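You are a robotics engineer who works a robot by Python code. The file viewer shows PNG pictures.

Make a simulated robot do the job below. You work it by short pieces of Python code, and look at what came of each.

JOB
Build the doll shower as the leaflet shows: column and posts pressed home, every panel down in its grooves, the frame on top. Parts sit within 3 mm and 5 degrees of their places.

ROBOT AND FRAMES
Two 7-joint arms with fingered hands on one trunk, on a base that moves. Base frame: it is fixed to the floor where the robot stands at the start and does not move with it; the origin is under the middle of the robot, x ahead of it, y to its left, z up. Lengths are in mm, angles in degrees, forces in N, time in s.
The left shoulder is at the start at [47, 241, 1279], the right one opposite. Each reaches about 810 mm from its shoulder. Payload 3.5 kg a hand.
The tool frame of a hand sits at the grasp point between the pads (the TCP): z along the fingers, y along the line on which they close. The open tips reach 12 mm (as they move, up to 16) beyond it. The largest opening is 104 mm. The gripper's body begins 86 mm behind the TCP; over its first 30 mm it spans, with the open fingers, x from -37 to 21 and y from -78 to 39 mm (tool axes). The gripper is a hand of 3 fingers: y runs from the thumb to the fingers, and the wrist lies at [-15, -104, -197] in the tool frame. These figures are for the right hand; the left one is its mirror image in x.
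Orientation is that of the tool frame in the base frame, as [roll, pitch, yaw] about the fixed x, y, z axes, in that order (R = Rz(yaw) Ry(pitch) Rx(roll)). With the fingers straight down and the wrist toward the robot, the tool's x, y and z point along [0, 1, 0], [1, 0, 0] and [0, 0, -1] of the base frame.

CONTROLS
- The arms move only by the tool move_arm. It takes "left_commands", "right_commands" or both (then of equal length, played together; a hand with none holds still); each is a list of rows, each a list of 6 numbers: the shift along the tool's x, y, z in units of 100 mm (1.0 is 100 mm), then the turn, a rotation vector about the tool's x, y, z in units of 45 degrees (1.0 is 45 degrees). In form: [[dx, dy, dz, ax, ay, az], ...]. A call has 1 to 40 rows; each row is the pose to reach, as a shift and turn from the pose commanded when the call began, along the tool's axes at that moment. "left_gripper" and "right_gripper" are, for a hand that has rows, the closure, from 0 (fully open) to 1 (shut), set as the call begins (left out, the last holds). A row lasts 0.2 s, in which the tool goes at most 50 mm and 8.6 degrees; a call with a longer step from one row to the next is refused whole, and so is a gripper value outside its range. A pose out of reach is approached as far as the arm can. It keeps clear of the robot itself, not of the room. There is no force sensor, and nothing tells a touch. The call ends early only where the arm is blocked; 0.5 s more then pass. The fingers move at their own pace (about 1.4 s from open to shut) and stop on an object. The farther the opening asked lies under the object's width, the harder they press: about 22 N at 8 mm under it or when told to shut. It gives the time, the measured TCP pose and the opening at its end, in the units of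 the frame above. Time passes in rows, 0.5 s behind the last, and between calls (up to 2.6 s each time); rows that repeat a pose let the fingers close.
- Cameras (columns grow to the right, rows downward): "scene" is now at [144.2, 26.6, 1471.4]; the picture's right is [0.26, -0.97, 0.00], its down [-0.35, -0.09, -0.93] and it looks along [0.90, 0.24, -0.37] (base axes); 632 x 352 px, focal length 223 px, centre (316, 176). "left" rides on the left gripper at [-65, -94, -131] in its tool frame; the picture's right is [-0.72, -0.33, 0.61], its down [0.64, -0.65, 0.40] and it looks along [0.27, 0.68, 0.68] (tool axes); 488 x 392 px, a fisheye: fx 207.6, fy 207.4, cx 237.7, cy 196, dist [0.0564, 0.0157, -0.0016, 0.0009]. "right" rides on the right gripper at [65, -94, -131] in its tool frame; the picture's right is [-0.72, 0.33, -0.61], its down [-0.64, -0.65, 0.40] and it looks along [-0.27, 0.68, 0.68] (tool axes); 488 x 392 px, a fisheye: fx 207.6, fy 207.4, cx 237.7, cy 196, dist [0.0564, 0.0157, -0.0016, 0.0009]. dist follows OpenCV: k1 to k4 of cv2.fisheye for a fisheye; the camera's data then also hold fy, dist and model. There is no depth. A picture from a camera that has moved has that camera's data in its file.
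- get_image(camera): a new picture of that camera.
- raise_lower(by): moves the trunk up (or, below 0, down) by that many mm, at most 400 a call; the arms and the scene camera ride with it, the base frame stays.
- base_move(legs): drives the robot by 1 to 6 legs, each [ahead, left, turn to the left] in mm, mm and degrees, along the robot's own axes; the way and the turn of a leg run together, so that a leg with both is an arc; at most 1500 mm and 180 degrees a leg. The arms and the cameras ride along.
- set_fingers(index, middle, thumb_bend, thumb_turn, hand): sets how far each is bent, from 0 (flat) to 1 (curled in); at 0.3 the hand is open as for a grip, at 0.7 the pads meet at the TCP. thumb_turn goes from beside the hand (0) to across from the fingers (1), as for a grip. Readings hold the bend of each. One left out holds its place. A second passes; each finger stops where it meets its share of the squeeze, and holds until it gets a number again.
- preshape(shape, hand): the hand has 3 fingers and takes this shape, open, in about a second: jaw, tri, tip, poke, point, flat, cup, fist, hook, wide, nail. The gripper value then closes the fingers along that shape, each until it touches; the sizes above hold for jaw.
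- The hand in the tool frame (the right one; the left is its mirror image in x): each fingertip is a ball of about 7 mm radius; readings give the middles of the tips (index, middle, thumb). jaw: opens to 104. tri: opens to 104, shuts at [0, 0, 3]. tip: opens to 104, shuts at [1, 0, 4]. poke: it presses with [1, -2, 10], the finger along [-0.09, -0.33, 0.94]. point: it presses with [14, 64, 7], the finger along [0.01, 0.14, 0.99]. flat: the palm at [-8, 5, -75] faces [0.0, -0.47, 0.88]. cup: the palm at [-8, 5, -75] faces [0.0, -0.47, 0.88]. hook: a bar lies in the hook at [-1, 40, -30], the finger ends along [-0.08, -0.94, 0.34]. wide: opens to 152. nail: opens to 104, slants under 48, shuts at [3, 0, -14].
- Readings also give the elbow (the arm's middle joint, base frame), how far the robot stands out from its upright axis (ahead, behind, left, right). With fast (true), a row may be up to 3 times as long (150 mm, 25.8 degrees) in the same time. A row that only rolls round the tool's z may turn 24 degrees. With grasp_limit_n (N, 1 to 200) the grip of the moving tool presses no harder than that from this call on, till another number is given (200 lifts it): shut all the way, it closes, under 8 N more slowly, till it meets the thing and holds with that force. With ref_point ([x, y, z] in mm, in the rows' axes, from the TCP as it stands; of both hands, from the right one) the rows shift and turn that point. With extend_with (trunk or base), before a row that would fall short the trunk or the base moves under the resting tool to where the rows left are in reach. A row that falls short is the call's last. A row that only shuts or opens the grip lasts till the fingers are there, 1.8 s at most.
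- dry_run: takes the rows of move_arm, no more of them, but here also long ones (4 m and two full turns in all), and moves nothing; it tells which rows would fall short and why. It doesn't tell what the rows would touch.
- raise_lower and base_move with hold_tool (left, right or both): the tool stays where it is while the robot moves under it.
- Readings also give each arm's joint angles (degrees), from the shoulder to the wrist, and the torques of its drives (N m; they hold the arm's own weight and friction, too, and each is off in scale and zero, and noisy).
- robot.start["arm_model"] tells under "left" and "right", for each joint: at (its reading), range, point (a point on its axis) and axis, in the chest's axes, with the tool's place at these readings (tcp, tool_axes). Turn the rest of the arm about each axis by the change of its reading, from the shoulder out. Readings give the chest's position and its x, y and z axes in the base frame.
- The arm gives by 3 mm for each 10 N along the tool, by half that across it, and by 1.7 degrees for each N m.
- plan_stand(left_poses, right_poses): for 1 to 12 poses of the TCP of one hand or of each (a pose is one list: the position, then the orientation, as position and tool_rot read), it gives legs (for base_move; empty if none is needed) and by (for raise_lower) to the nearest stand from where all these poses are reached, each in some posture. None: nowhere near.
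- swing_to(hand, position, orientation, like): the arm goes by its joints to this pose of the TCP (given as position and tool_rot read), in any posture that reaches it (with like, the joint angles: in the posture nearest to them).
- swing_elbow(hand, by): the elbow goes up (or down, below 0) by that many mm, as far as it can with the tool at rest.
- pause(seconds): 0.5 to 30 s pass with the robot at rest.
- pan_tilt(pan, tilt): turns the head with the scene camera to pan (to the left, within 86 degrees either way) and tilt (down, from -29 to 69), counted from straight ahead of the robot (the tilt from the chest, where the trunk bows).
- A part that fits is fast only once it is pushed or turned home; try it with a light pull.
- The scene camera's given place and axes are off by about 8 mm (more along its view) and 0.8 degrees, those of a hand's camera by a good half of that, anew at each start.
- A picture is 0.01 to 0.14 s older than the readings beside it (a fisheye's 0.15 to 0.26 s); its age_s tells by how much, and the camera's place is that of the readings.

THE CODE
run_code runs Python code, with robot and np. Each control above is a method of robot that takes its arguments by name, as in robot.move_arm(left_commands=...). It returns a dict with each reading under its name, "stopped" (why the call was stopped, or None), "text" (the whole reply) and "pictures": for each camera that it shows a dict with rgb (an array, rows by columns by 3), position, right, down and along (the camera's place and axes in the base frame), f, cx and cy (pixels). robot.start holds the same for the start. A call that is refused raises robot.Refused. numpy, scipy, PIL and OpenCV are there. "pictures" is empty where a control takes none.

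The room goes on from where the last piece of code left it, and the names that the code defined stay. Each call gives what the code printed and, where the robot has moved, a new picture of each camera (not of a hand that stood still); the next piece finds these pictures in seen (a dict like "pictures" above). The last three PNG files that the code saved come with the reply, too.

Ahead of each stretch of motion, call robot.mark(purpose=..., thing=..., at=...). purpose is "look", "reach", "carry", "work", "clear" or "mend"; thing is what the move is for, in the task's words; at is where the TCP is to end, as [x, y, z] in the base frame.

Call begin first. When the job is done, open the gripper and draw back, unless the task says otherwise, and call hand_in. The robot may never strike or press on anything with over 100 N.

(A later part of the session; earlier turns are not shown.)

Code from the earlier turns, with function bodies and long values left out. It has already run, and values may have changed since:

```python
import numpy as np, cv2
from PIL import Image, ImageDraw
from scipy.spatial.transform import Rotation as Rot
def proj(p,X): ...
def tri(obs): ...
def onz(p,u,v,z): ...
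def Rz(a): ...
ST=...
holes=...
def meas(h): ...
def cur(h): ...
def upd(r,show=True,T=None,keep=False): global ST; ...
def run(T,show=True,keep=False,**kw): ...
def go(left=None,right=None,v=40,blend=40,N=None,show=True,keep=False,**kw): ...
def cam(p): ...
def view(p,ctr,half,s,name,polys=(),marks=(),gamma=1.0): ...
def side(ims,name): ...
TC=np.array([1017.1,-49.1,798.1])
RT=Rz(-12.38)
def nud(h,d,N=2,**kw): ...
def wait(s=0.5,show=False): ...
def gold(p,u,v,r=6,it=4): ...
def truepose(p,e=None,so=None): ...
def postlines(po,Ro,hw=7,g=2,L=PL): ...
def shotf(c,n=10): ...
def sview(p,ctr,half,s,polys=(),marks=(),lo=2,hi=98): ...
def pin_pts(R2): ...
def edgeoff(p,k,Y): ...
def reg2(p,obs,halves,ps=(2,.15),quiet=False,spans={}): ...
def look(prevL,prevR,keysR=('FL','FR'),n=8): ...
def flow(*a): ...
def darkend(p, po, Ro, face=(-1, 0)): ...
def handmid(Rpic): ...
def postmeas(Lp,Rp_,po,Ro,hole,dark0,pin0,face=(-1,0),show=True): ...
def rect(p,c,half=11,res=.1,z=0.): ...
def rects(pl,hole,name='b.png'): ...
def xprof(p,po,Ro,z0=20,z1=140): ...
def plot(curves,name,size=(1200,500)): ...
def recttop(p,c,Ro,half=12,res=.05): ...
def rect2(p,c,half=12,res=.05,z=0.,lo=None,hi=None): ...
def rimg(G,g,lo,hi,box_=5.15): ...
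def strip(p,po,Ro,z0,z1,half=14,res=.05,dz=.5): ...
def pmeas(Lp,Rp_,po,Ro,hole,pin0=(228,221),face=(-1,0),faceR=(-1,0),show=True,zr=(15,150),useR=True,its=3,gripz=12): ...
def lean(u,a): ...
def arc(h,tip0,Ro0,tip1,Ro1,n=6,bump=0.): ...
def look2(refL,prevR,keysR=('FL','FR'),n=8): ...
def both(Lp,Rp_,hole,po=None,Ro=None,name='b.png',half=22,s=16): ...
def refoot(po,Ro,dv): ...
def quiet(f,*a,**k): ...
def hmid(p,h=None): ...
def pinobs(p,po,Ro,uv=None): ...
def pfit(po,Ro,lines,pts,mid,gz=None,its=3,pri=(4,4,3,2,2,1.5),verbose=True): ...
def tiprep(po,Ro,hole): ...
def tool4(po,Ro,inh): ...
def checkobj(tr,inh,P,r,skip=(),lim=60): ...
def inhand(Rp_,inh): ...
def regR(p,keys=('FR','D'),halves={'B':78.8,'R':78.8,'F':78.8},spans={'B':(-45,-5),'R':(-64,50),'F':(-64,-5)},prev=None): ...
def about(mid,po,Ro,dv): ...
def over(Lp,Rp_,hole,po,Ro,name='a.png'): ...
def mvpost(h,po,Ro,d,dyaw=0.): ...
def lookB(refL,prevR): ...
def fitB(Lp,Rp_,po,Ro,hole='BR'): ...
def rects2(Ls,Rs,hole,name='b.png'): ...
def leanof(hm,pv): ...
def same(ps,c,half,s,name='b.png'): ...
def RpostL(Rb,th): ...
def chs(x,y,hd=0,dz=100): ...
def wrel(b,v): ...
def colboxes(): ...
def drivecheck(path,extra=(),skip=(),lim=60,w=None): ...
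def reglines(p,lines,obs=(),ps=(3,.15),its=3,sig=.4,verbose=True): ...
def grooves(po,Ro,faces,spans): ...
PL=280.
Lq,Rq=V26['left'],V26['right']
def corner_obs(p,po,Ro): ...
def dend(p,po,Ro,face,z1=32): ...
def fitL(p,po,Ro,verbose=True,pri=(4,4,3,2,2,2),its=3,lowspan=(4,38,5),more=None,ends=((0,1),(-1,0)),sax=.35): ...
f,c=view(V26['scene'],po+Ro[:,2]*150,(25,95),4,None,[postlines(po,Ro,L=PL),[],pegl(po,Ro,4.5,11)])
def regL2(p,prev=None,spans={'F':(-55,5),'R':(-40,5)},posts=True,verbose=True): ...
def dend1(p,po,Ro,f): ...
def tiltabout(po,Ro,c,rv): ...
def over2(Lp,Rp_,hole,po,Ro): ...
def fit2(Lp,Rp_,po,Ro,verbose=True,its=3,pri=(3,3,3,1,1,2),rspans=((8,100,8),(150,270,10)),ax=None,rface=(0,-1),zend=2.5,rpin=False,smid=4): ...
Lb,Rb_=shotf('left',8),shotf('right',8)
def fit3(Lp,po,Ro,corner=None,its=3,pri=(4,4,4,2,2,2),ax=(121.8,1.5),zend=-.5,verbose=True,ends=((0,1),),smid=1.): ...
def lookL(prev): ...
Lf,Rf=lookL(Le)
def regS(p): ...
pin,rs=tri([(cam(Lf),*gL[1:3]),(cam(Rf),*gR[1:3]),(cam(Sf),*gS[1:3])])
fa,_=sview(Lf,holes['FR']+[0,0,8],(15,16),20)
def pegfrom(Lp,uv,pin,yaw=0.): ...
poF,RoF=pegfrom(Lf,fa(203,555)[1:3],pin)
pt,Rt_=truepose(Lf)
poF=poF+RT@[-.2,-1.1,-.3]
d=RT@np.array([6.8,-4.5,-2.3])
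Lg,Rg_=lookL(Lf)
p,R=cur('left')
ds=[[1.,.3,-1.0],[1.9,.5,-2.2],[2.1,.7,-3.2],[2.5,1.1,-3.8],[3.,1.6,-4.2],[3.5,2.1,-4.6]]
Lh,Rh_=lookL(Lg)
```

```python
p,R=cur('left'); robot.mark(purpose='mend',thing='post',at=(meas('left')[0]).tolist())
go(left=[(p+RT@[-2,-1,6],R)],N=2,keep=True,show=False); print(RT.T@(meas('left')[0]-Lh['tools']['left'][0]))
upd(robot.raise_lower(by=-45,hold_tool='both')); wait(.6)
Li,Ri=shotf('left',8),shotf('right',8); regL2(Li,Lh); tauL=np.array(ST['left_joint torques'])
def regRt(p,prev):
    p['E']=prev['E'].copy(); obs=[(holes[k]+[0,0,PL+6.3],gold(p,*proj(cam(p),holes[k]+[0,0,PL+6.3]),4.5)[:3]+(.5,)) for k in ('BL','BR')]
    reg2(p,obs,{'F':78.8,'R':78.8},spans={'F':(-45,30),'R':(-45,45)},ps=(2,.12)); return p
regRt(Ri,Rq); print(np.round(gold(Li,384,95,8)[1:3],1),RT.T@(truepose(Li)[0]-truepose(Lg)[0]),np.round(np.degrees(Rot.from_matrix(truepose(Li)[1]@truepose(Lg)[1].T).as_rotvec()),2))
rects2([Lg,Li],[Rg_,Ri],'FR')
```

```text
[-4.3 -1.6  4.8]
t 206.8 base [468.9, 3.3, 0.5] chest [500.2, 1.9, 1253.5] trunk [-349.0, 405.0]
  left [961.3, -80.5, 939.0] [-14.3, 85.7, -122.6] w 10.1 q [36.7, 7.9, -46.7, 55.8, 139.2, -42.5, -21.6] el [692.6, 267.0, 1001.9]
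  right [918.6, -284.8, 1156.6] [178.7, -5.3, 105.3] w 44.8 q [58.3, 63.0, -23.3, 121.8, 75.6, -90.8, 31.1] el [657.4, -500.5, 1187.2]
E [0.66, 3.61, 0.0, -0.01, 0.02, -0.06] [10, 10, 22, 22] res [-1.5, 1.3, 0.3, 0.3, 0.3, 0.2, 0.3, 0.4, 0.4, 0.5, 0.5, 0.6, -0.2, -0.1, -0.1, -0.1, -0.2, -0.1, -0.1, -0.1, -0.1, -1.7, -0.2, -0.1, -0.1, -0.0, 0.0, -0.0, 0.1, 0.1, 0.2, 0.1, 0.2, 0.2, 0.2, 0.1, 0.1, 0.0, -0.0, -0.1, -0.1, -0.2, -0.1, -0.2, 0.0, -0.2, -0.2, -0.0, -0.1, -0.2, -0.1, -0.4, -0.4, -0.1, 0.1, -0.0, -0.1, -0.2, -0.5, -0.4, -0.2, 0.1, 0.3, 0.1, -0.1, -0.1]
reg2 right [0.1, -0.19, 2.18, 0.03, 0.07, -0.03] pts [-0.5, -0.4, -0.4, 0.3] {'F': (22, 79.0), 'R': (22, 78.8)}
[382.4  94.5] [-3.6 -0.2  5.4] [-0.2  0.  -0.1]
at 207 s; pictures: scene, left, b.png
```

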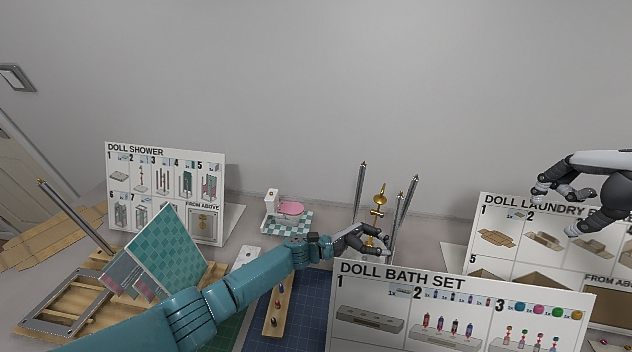

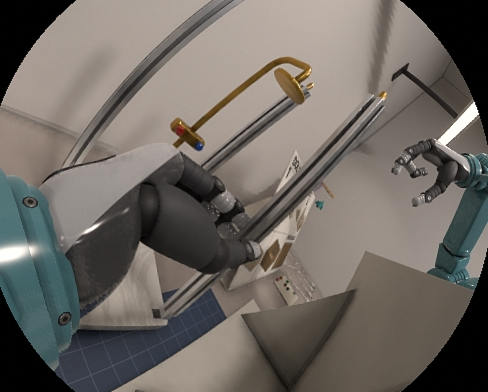

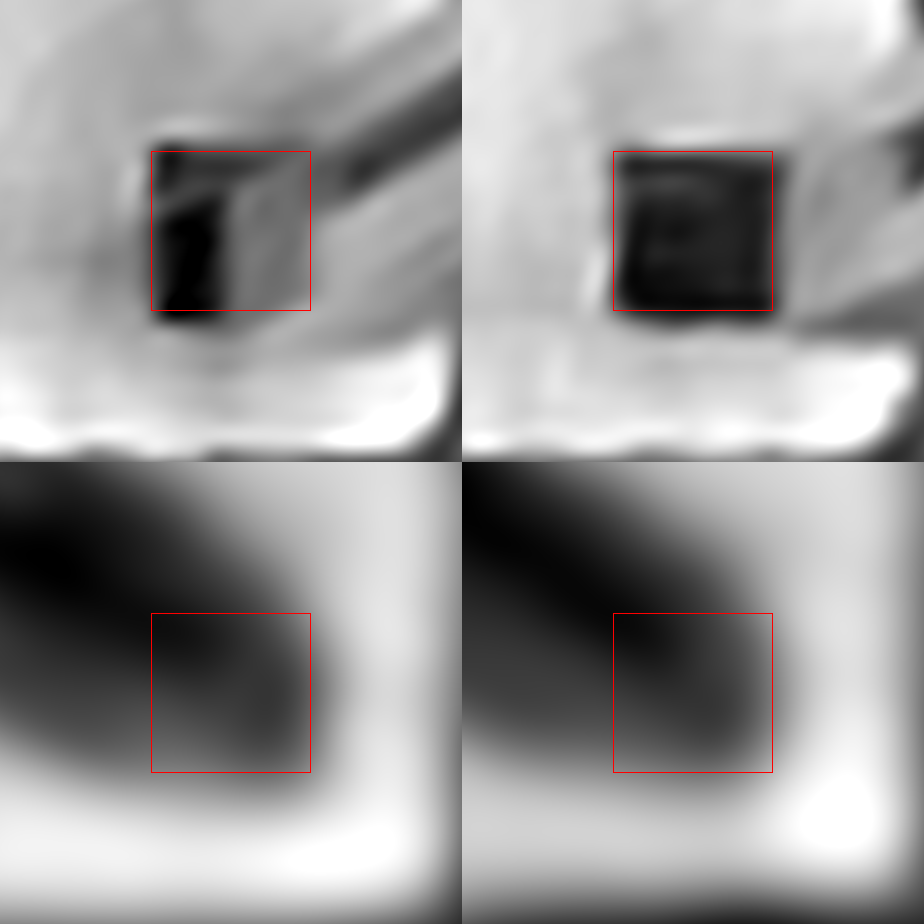

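```python
Rq=Ri
p,R=cur('left'); d=RT@np.array([4.6,2.3,-6.8])
robot.mark(purpose='carry',thing='post',at=(p+d).tolist())
go(left=[(p+d,R)],N=5,keep=True,show=False); wait(.5)
Lj,Rj=lookL(Li); rects2([Lg,Lj],[Rg_,Rj],'FR')
```

```text
[[-5.7, 9.1, 3.6], [11.0, 8.1, 3.0], [-0.6, -15.3, 2.3]] 10.1 [382.2  94.4] F [-1.2  1.9 -0.2] dTCP [ 4.1  1.8 -7.4] dtrue [ 4.4  3.9 -4.7]
at 209 s; pictures: scene, left, b.png
```

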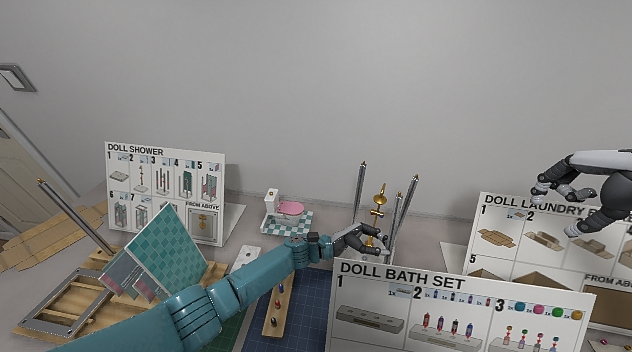

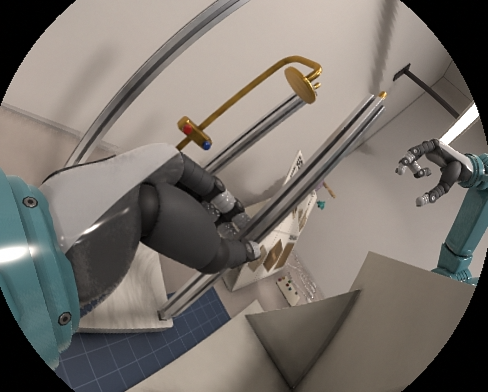

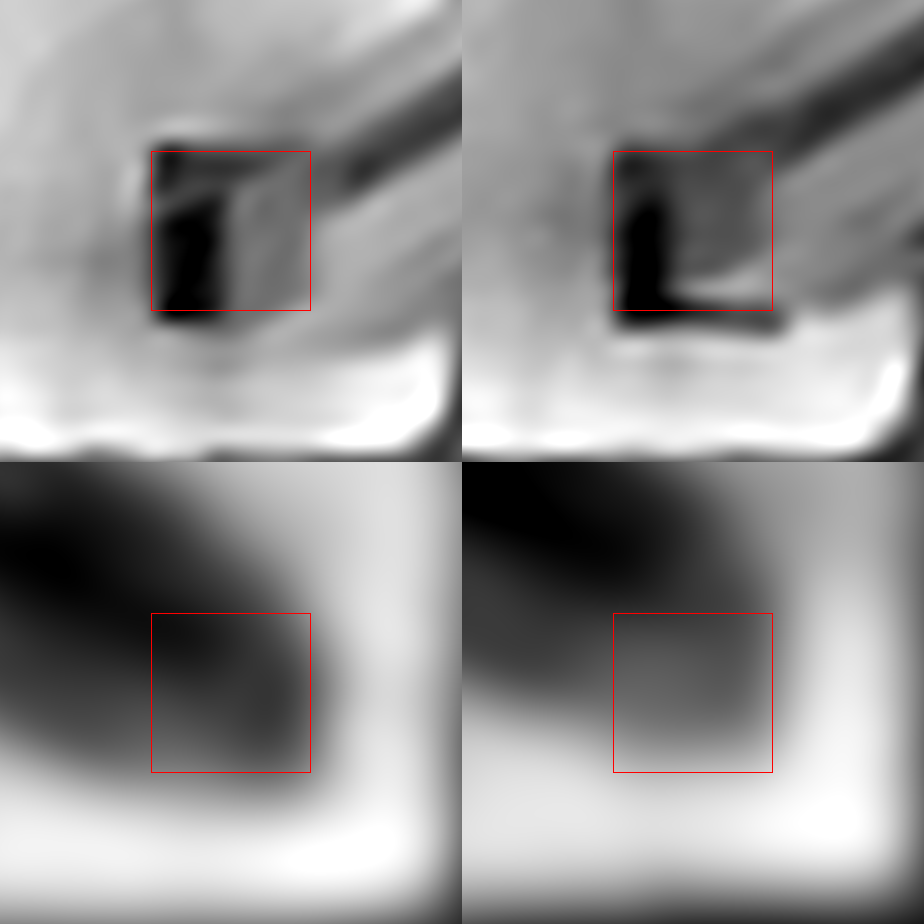

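```python
p,R=cur('left'); tauL=np.array(ST['left_joint torques'])
ds=[[-.5,0,-1.0],[-.7,0,-2.0],[-.5,.3,-2.8],[0,.8,-3.4],[.4,1.3,-4.1],[.4,1.4,-5.0]]
robot.mark(purpose='work',thing='post',at=(p+RT@ds[-1]).tolist())
run({'left':[(p+RT@np.array(x),R) for x in ds]},keep=True,show=False); wait()
Lk,Rk=lookL(Lj); rects2([Lj,Lk],[Rj,Rk],'FR'); side([sview(q_,holes['FR']+[0,0,8],(15,16),20)[1] for q_ in (Lj,Lk)],'a.png')
```

```text
[[-5.7, 9.1, 3.6], [11.0, 8.1, 3.0], [-1.5, -14.5, 2.1]] 9.9 [388.6  94.9] F [-0.  -2.1 -7.2] dTCP [ 1.1  3.5 -1.9] dtrue [ 1.5  1.8 -3.6]
at 211 s; pictures: scene, b.png, a.png
```

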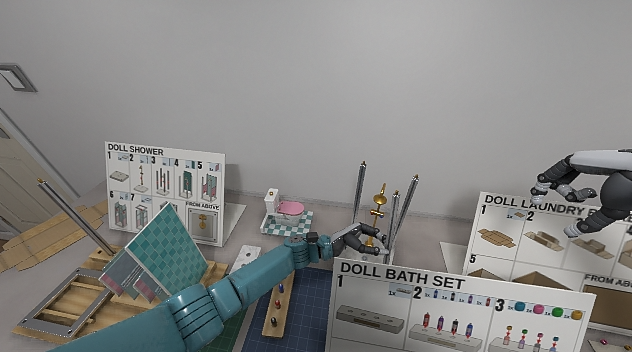

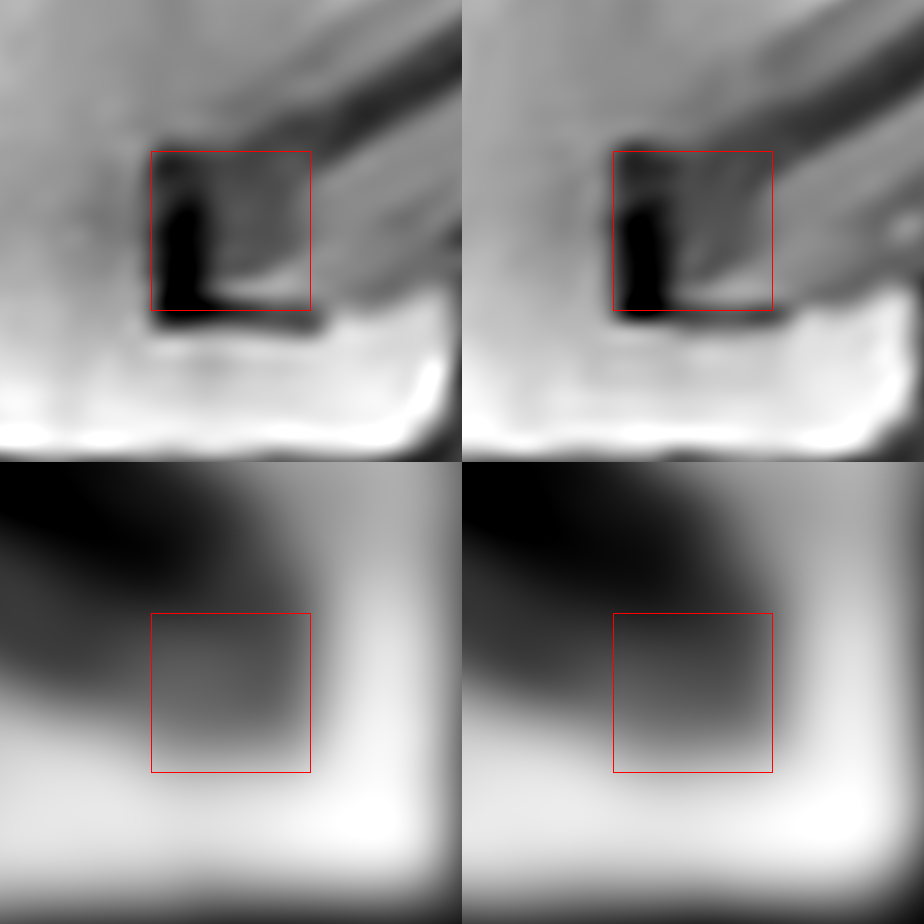

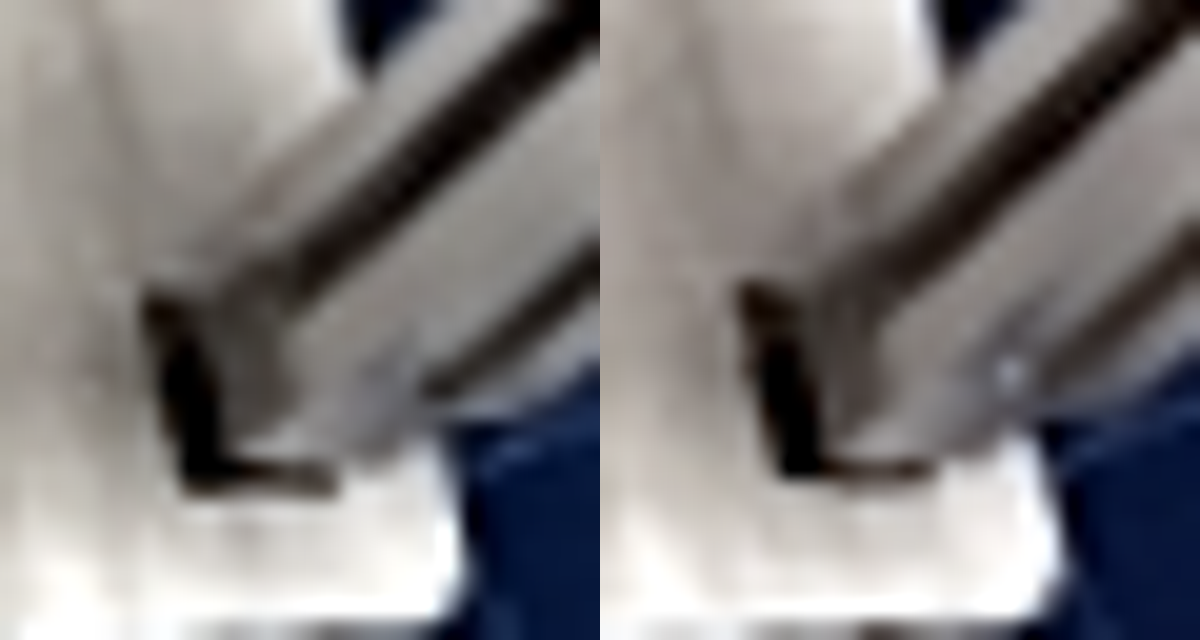

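```python
import inspect
rects2([Lj,Lk],[Rj,Rk],'FR')
same([Lj,Lk],proj(cam(Lk),holes['FR']),30,10,'a.png') if False else None
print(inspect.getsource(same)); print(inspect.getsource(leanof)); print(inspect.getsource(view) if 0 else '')
print(RT.T@(poF-holes['FR']), np.degrees(Rot.from_matrix(RT.T@RoF).as_rotvec()))
Image.fromarray(Lk['rgb']).resize((976,784)).save('a.png'); Image.fromarray(Rk['rgb']).resize((976,784)).save('c.png')
print({k:v for k,v in ST.items() if 'left' in k})
```

```text
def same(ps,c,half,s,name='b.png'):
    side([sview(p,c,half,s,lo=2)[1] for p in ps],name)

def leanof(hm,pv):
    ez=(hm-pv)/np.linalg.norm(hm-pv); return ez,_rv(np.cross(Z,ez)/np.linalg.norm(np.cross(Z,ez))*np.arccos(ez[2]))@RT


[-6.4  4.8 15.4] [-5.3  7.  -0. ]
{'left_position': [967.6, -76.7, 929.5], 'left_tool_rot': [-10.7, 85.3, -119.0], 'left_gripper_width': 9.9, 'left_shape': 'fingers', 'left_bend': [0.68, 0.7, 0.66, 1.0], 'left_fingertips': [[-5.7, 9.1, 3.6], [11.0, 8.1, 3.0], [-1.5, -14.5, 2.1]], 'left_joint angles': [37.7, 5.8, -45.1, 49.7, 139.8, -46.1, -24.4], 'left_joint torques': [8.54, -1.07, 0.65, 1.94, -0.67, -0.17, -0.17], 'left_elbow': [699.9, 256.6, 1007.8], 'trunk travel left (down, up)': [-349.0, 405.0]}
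at 211 s; pictures: b.png, a.png, c.png
```

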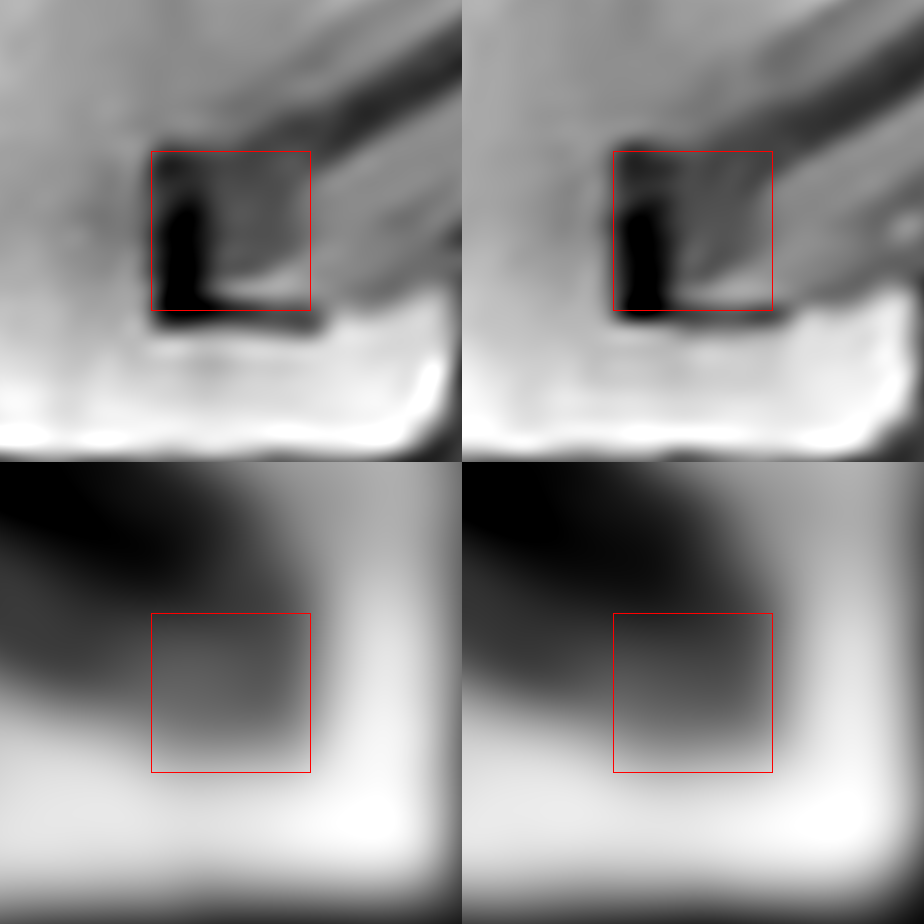

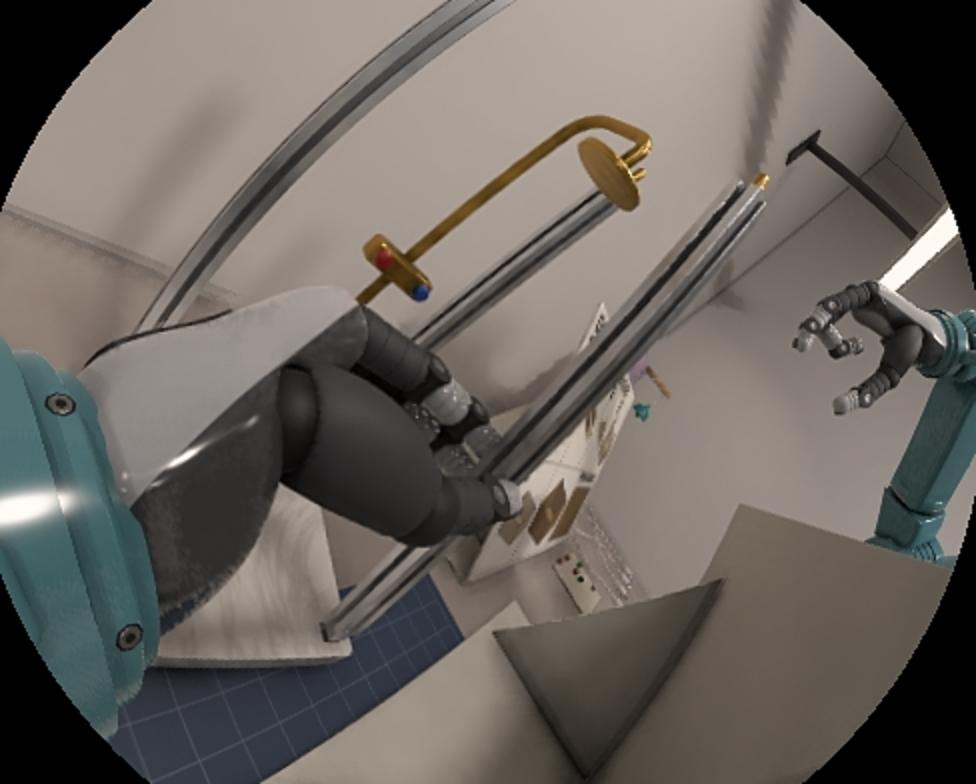

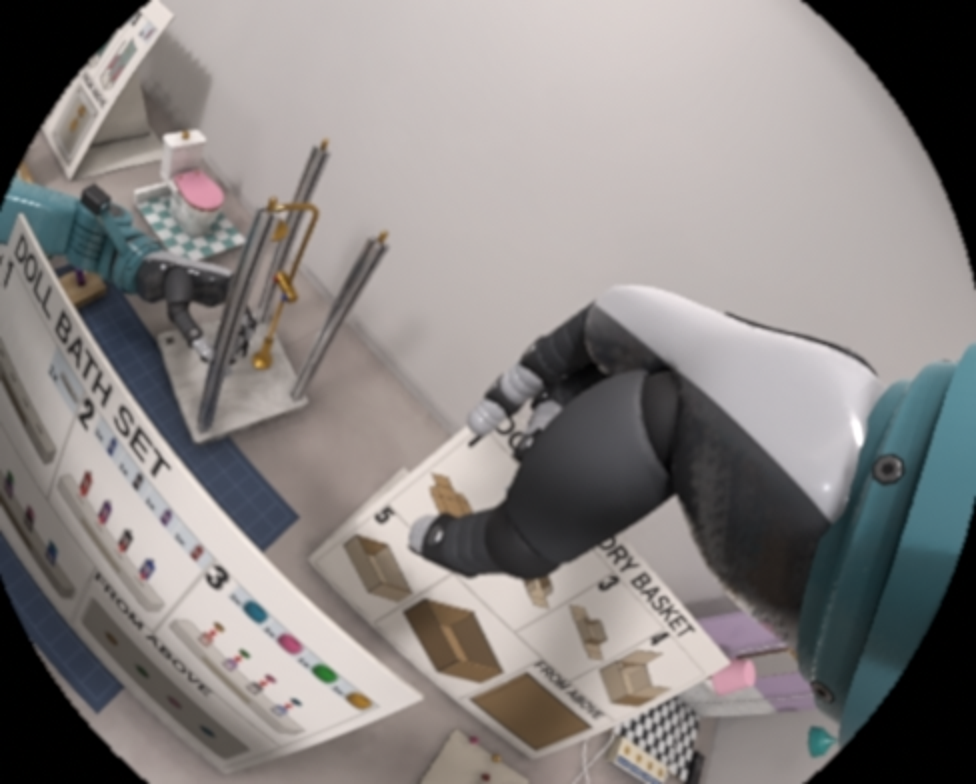

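```python
robot.mark(purpose='mend',thing='post 3 into the front-right hole',at=list(map(float,cur('left')[0]+RT@[0.2,3.2,3.5])))
nud('left',[0.2,3.2,3.5],N=3,show=False); wait()
Ll,Rl2=lookL(Lk); rects2([Lk,Ll],[],'FR')
```

```text
[[-5.7, 9.1, 3.6], [10.9, 8.5, 4.2], [-1.5, -14.5, 2.1]] 9.9 [380.1  87.9] F [ 0.5 -1.6 -2.3] dTCP [-0.1  1.8  0.8] dtrue [-0.2  3.1  2.1]
at 212 s; pictures: scene, b.png
```

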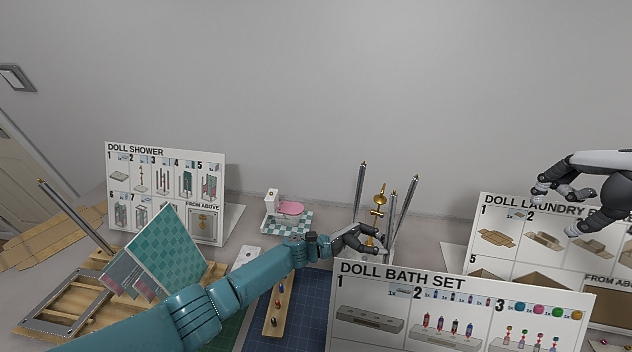

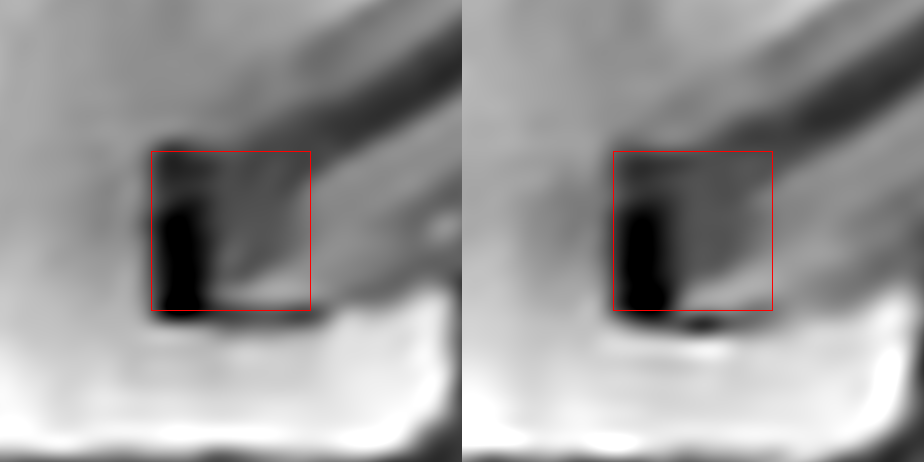

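```python
def pinnow(Lp,Rp_,uvL,uvR):
    a=gold(Lp,*uvL,8); b=gold(Rp_,*uvR,5)
    return a,b
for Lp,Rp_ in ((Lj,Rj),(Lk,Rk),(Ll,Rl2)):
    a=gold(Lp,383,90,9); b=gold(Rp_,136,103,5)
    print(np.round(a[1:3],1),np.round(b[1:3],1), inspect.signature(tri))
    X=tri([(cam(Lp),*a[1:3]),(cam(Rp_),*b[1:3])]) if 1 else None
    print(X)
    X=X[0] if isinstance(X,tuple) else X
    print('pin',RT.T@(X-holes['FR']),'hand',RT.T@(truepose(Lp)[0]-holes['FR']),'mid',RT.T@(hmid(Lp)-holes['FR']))
side([sview(p,holes['FR']+[0,0,8],22,10)[1] for p in (Lj,Lk,Ll)],'a.png')
```

```text
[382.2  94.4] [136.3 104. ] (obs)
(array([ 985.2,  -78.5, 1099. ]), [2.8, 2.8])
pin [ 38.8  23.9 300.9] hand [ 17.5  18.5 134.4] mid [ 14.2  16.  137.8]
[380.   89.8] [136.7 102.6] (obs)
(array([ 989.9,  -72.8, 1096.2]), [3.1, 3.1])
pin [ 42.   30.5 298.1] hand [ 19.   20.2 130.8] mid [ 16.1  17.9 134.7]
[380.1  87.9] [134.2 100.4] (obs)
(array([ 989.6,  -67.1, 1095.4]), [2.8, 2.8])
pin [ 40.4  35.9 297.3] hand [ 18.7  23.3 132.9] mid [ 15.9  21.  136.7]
at 212 s; pictures: a.png
```

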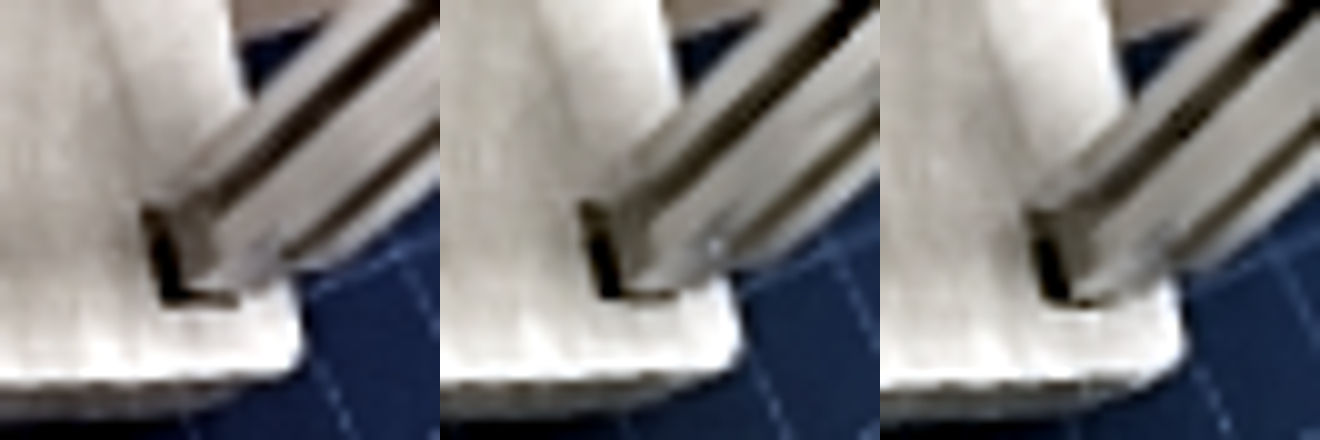

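```python
def pinrep(Lp,Rp_,uvL,uvR,hole):
    a=gold(Lp,*uvL,9); b=gold(Rp_,*uvR,5); X=tri([(cam(Lp),*a[1:3]),(cam(Rp_),*b[1:3])])[0]
    print(np.round(a[1:3],1),np.round(b[1:3],1),'pin',RT.T@(X-holes[hole]),'hand',RT.T@(truepose(Lp)[0]-holes[hole])); return X
nud('left',[0.15,0.15,1.3],N=1,show=False); wait()
Lm,Rm2=lookL(Ll); rects2([Ll,Lm],[],'FR'); pinrep(Lm,Rm2,(380,88),(134,100),'FR')
side([sview(p,holes['FR']+[0,0,8],22,10)[1] for p in (Lk,Ll,Lm)],'a.png')
```

```text
[[-5.7, 9.1, 3.6], [10.9, 8.5, 4.2], [-0.7, -14.8, 3.9]] 10.1 [380.5  88.5] F [ 0.9 -0.6  0.8] dTCP [-0.5  0.9  2.7] dtrue [-1.4 -0.4  1.9]
[380.5  88.5] [133.1  99.8] pin [ 39.1  36.5 297.5] hand [ 17.4  23.  134.8]
at 213 s; pictures: scene, b.png, a.png
```

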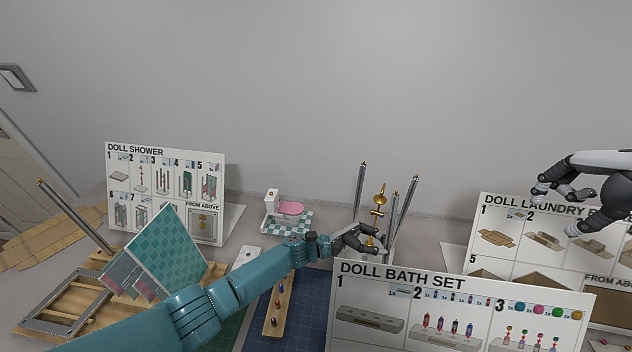

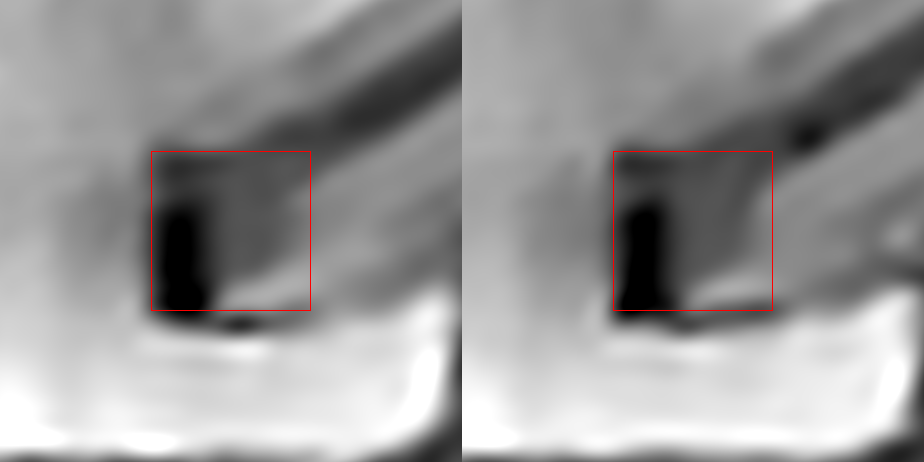

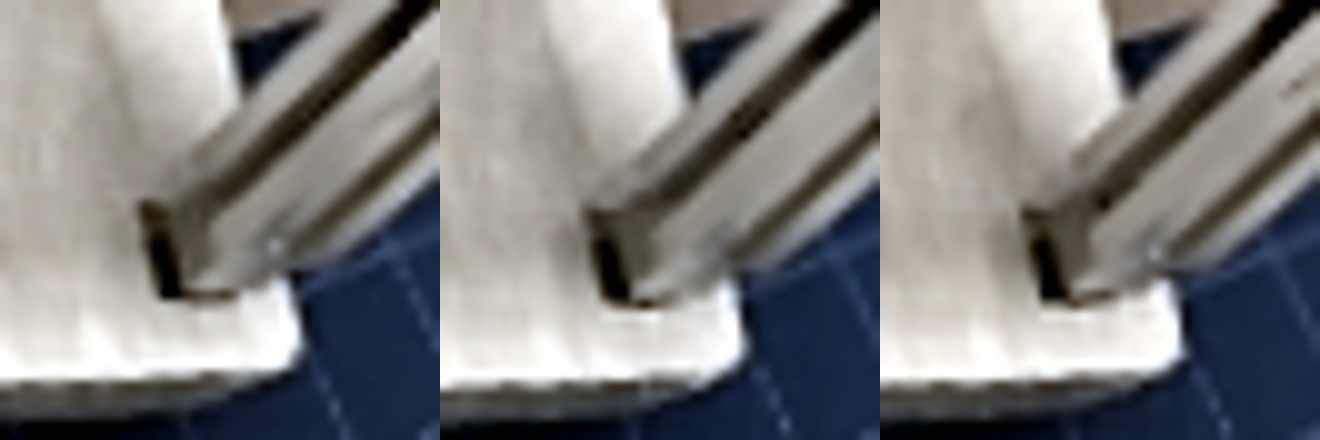

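```python
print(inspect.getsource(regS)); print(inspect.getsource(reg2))
Sm=shotf('scene',10); regS(Sm); regRt(Rm2,Rq); print(Rq['E'],Rm2['E'],Lm['E'],Sm['E'])
a=gold(Lm,380,88,9); b=gold(Rm2,133,100,5); c=gold(Sm,*proj(cam(Sm),[987,-67,1093]),4); print(a[1:3],b[1:3],c[1:3],proj(cam(Sm),[987,-67,1093]))
O=[(cam(Lm),*a[1:3]),(cam(Rm2),*b[1:3]),(cam(Sm),*c[1:3])]
for ii in ((0,1),(0,2),(1,2),(0,1,2)):
    X,r=tri([O[i] for i in ii]); print(ii,RT.T@(X-holes['FR']),r)
side([sview(Sm,TC+[0,0,250],90,3,marks=[X,holes['BL']+[0,0,PL+6.3],holes['BR']+[0,0,PL+6.3]])[1],sview(Rm2,TC+[0,0,250],90,3,marks=[X,holes['BL']+[0,0,PL+6.3],holes['BR']+[0,0,PL+6.3]])[1]],'a.png')
```

```text
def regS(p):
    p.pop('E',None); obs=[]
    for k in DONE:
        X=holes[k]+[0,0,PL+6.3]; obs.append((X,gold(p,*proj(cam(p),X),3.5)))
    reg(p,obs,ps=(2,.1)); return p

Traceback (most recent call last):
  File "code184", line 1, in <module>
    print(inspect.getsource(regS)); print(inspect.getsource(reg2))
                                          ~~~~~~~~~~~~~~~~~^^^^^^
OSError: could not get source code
at 213 s; pictures: none, as the robot has not moved
```

```python
Sm=shotf('scene',10); regS(Sm); regRt(Rm2,Rq); print(Rq['E'],Rm2['E'],Lm['E'],Sm['E'])
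a=gold(Lm,380,88,9); b=gold(Rm2,133,100,5); c=gold(Sm,*proj(cam(Sm),[987,-67,1093]),4); print(a[1:3],b[1:3],c[1:3],proj(cam(Sm),[987,-67,1093]))
O=[(cam(Lm),*a[1:3]),(cam(Rm2),*b[1:3]),(cam(Sm),*c[1:3])]
for ii in ((0,1),(0,2),(1,2),(0,1,2)):
    X,r=tri([O[i] for i in ii]); print(ii,RT.T@(X-holes['FR']),r)
side([sview(Sm,TC+[0,0,250],90,3,marks=[X,holes['BL']+[0,0,PL+6.3],holes['BR']+[0,0,PL+6.3]])[1],sview(Rm2,TC+[0,0,250],90,3,marks=[X,holes['BL']+[0,0,PL+6.3],holes['BR']+[0,0,PL+6.3]])[1]],'a.png')
```

```text
reg scene [-0.83, 1.45, -0.52, -0.03, -0.02, 0.02] res [-0.8, -0.4, 0.5, 0.7]
reg2 right [0.05, -0.14, 1.55, 0.01, 0.06, -0.0] pts [-0.4, -0.1, -0.1, 0.2] {'F': (22, 78.8), 'R': (22, 78.8)}
[ 0.1 -0.2  2.2  0.   0.1 -0. ] [ 0.1 -0.1  1.6  0.   0.1 -0. ] [ 1.8  2.8 -0.9 -0.   0.   0.2] [-0.8  1.5 -0.5 -0.  -0.   0. ]
(np.float64(380.4866112996033), np.float64(88.5397412969412)) (np.float64(133.08403822137893), np.float64(99.77672921568333)) (np.float64(395.70759549594845), np.float64(192.50245634278633)) [395.1 192.5]
(0, 1) [ 38.9  36.9 297.4] [2.5, 2.5]
(0, 2) [ 37.7  36.4 297.9] [2.7, 2.7]
(1, 2) [ 38.2  34.5 295.7] [0.5, 0.5]
(0, 1, 2) [ 38.2  35.8 297.1] [3.5, 1.6, 2.1]
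at 213 s; pictures: a.png
```

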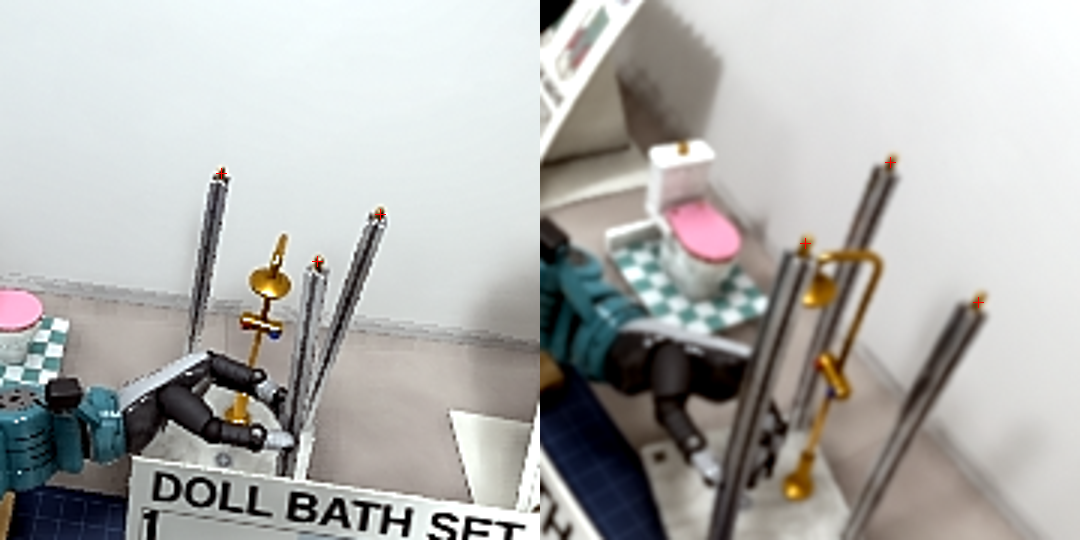

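```python
Rq['E']=Rm2['E'].copy()
nud('left',[0.3,0.15,1.2],N=1,show=False); wait()
Ln,Rn2=lookL(Lm); rects2([Lm,Ln],[],'FR'); pinrep(Ln,Rn2,(380,88),(134,100),'FR')
side([sview(p,holes['FR']+[0,0,8],22,10)[1] for p in (Ll,Lm,Ln)],'a.png')
```

```text
[[-5.7, 9.1, 3.6], [10.9, 8.5, 4.2], [-0.7, -14.8, 3.9]] 10.1 [380.8  92.7] F [ 0.6 -0.4  0.7] dTCP [ 0.9 -0.7 -0.5] dtrue [ 1.6 -0.3 -1. ]
[380.8  92.7] [135.2 101.3] pin [ 40.1  31.8 298.9] hand [ 19.   22.7 133.8]
at 214 s; pictures: scene, b.png, a.png
```

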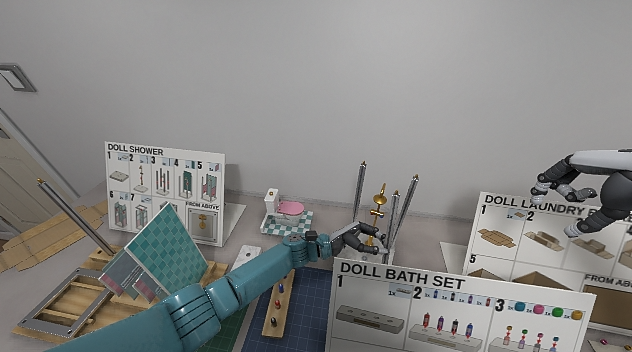

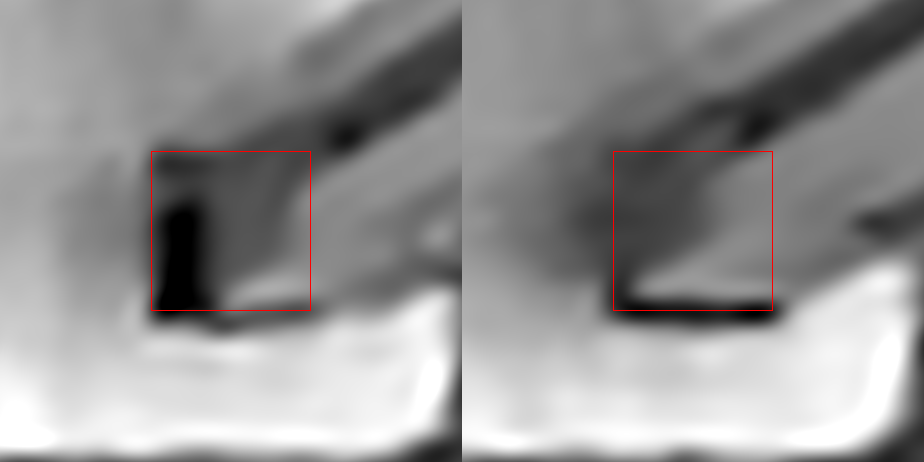

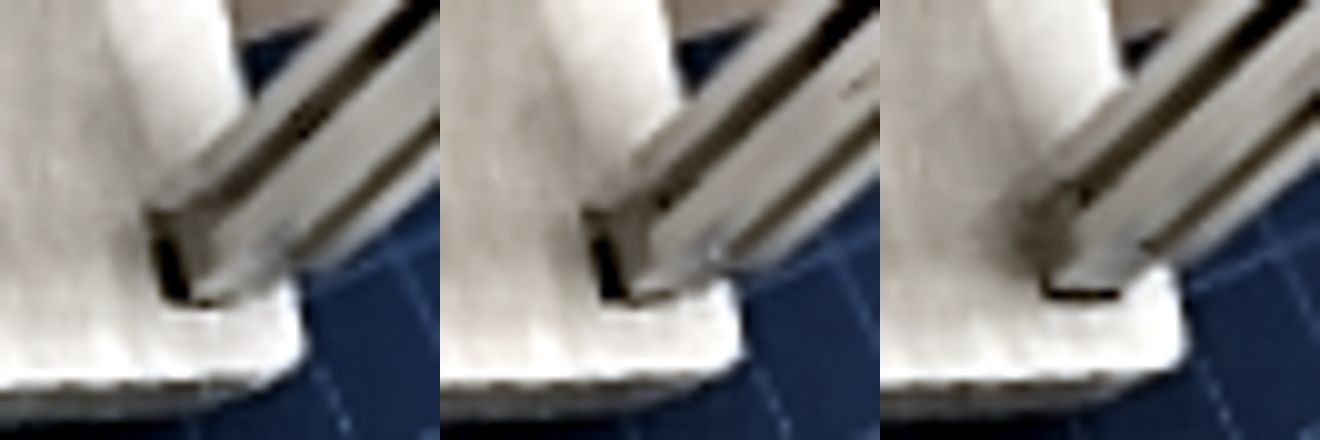

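```python
robot.mark(purpose='carry',thing='post 3 into the front-right hole',at=list(map(float,cur('left')[0]+RT@[-1.0,-0.3,-4.5])))
p,R=cur('left')
go(left=[(p+RT@[-0.5,0,-0.5],R),(p+RT@[-1.0,-0.3,-4.5],R)],N=3,keep=True,show=False,blend=0.3); wait()
Lo,Ro_r=lookL(Ln); rects2([Ln,Lo],[],'FR'); pinrep(Lo,Ro_r,(380,90),(135,101),'FR')
side([sview(p,holes['FR']+[0,0,8],22,10)[1] for p in (Lm,Ln,Lo)],'a.png')
```

```text
[[-5.7, 9.1, 3.6], [10.9, 8.5, 4.2], [-0.7, -14.8, 3.9]] 10.1 [381.   90.4] F [ 0.5 -1.6 -2.5] dTCP [-1.3 -1.1 -4.3] dtrue [-1.3 -1.2 -4.4]
[381.   90.4] [134.2 102. ] pin [ 39.4  33.3 296.6] hand [ 17.7  21.6 129.4]
at 216 s; pictures: scene, left, b.png, a.png
```

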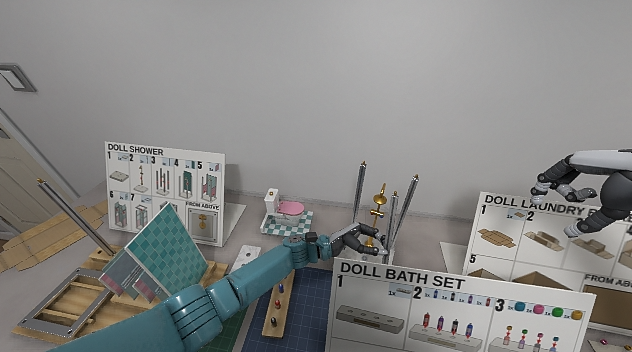

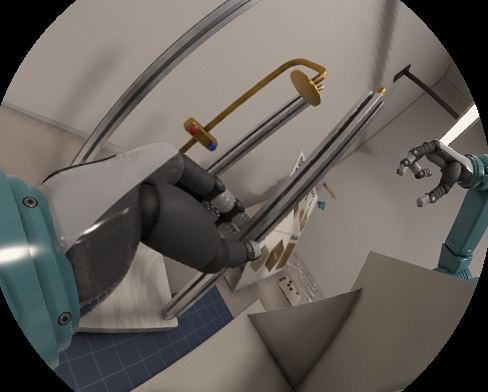

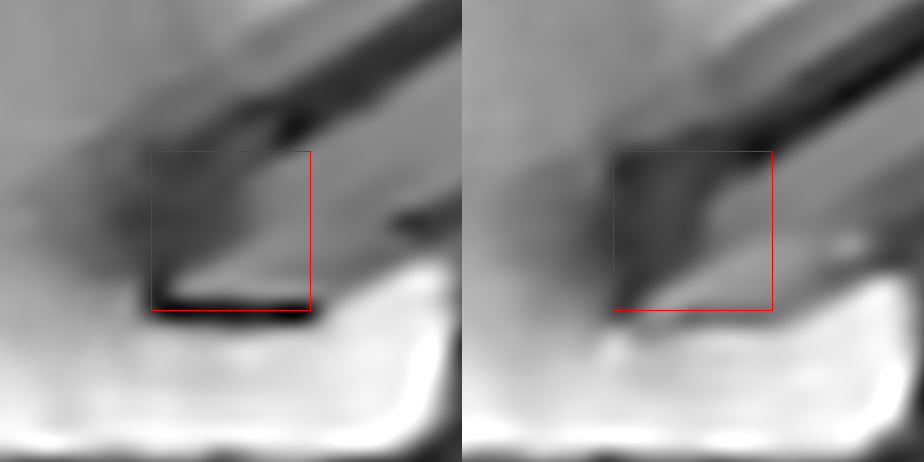

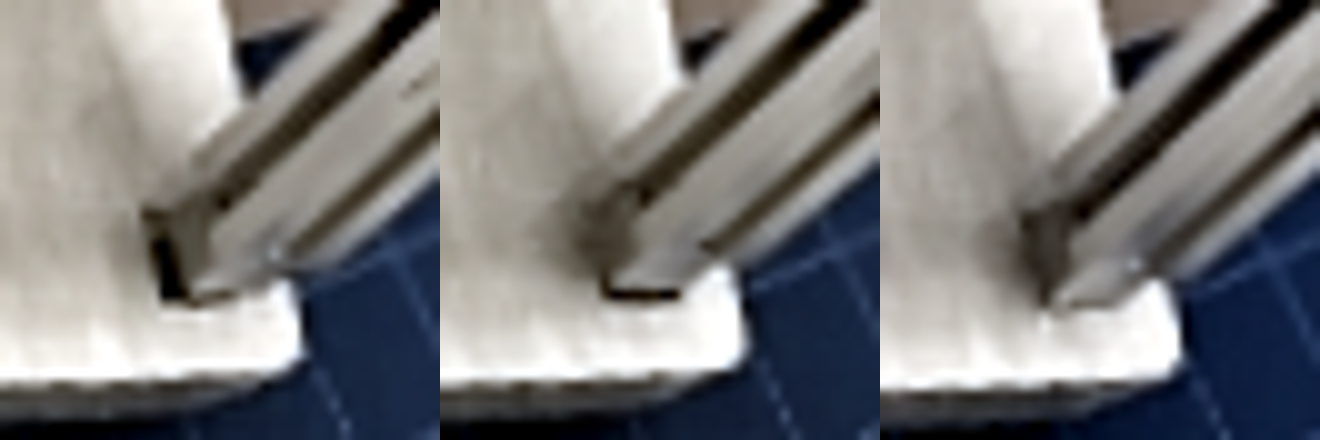

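```python
robot.mark(purpose='mend',thing='post 3 into the front-right hole',at=list(map(float,cur('left')[0]+RT@[2.6,1.4,1.0])))
nud('left',[2.6,1.4,1.0],N=2,show=False); wait()
Lp1,Rp1=lookL(Lo); rects2([Lo,Lp1],[],'FR'); pinrep(Lp1,Rp1,(380,90),(135,101),'FR')
side([sview(p,holes['FR']+[0,0,8],22,10)[1] for p in (Ln,Lo,Lp1)],'a.png')
```

```text
[[-5.7, 9.1, 3.6], [10.9, 8.5, 4.2], [-0.7, -14.8, 3.9]] 10.1 [389.6  97. ] F [ 0.4 -0.7  0.3] dTCP [2.4 1.8 1.1] dtrue [1.7 1.3 2.4]
[377.6  87.8] [136.9 101.6] pin [ 45.1  36.1 295. ] hand [ 19.4  22.8 131.7]
at 217 s; pictures: scene, b.png, a.png
```

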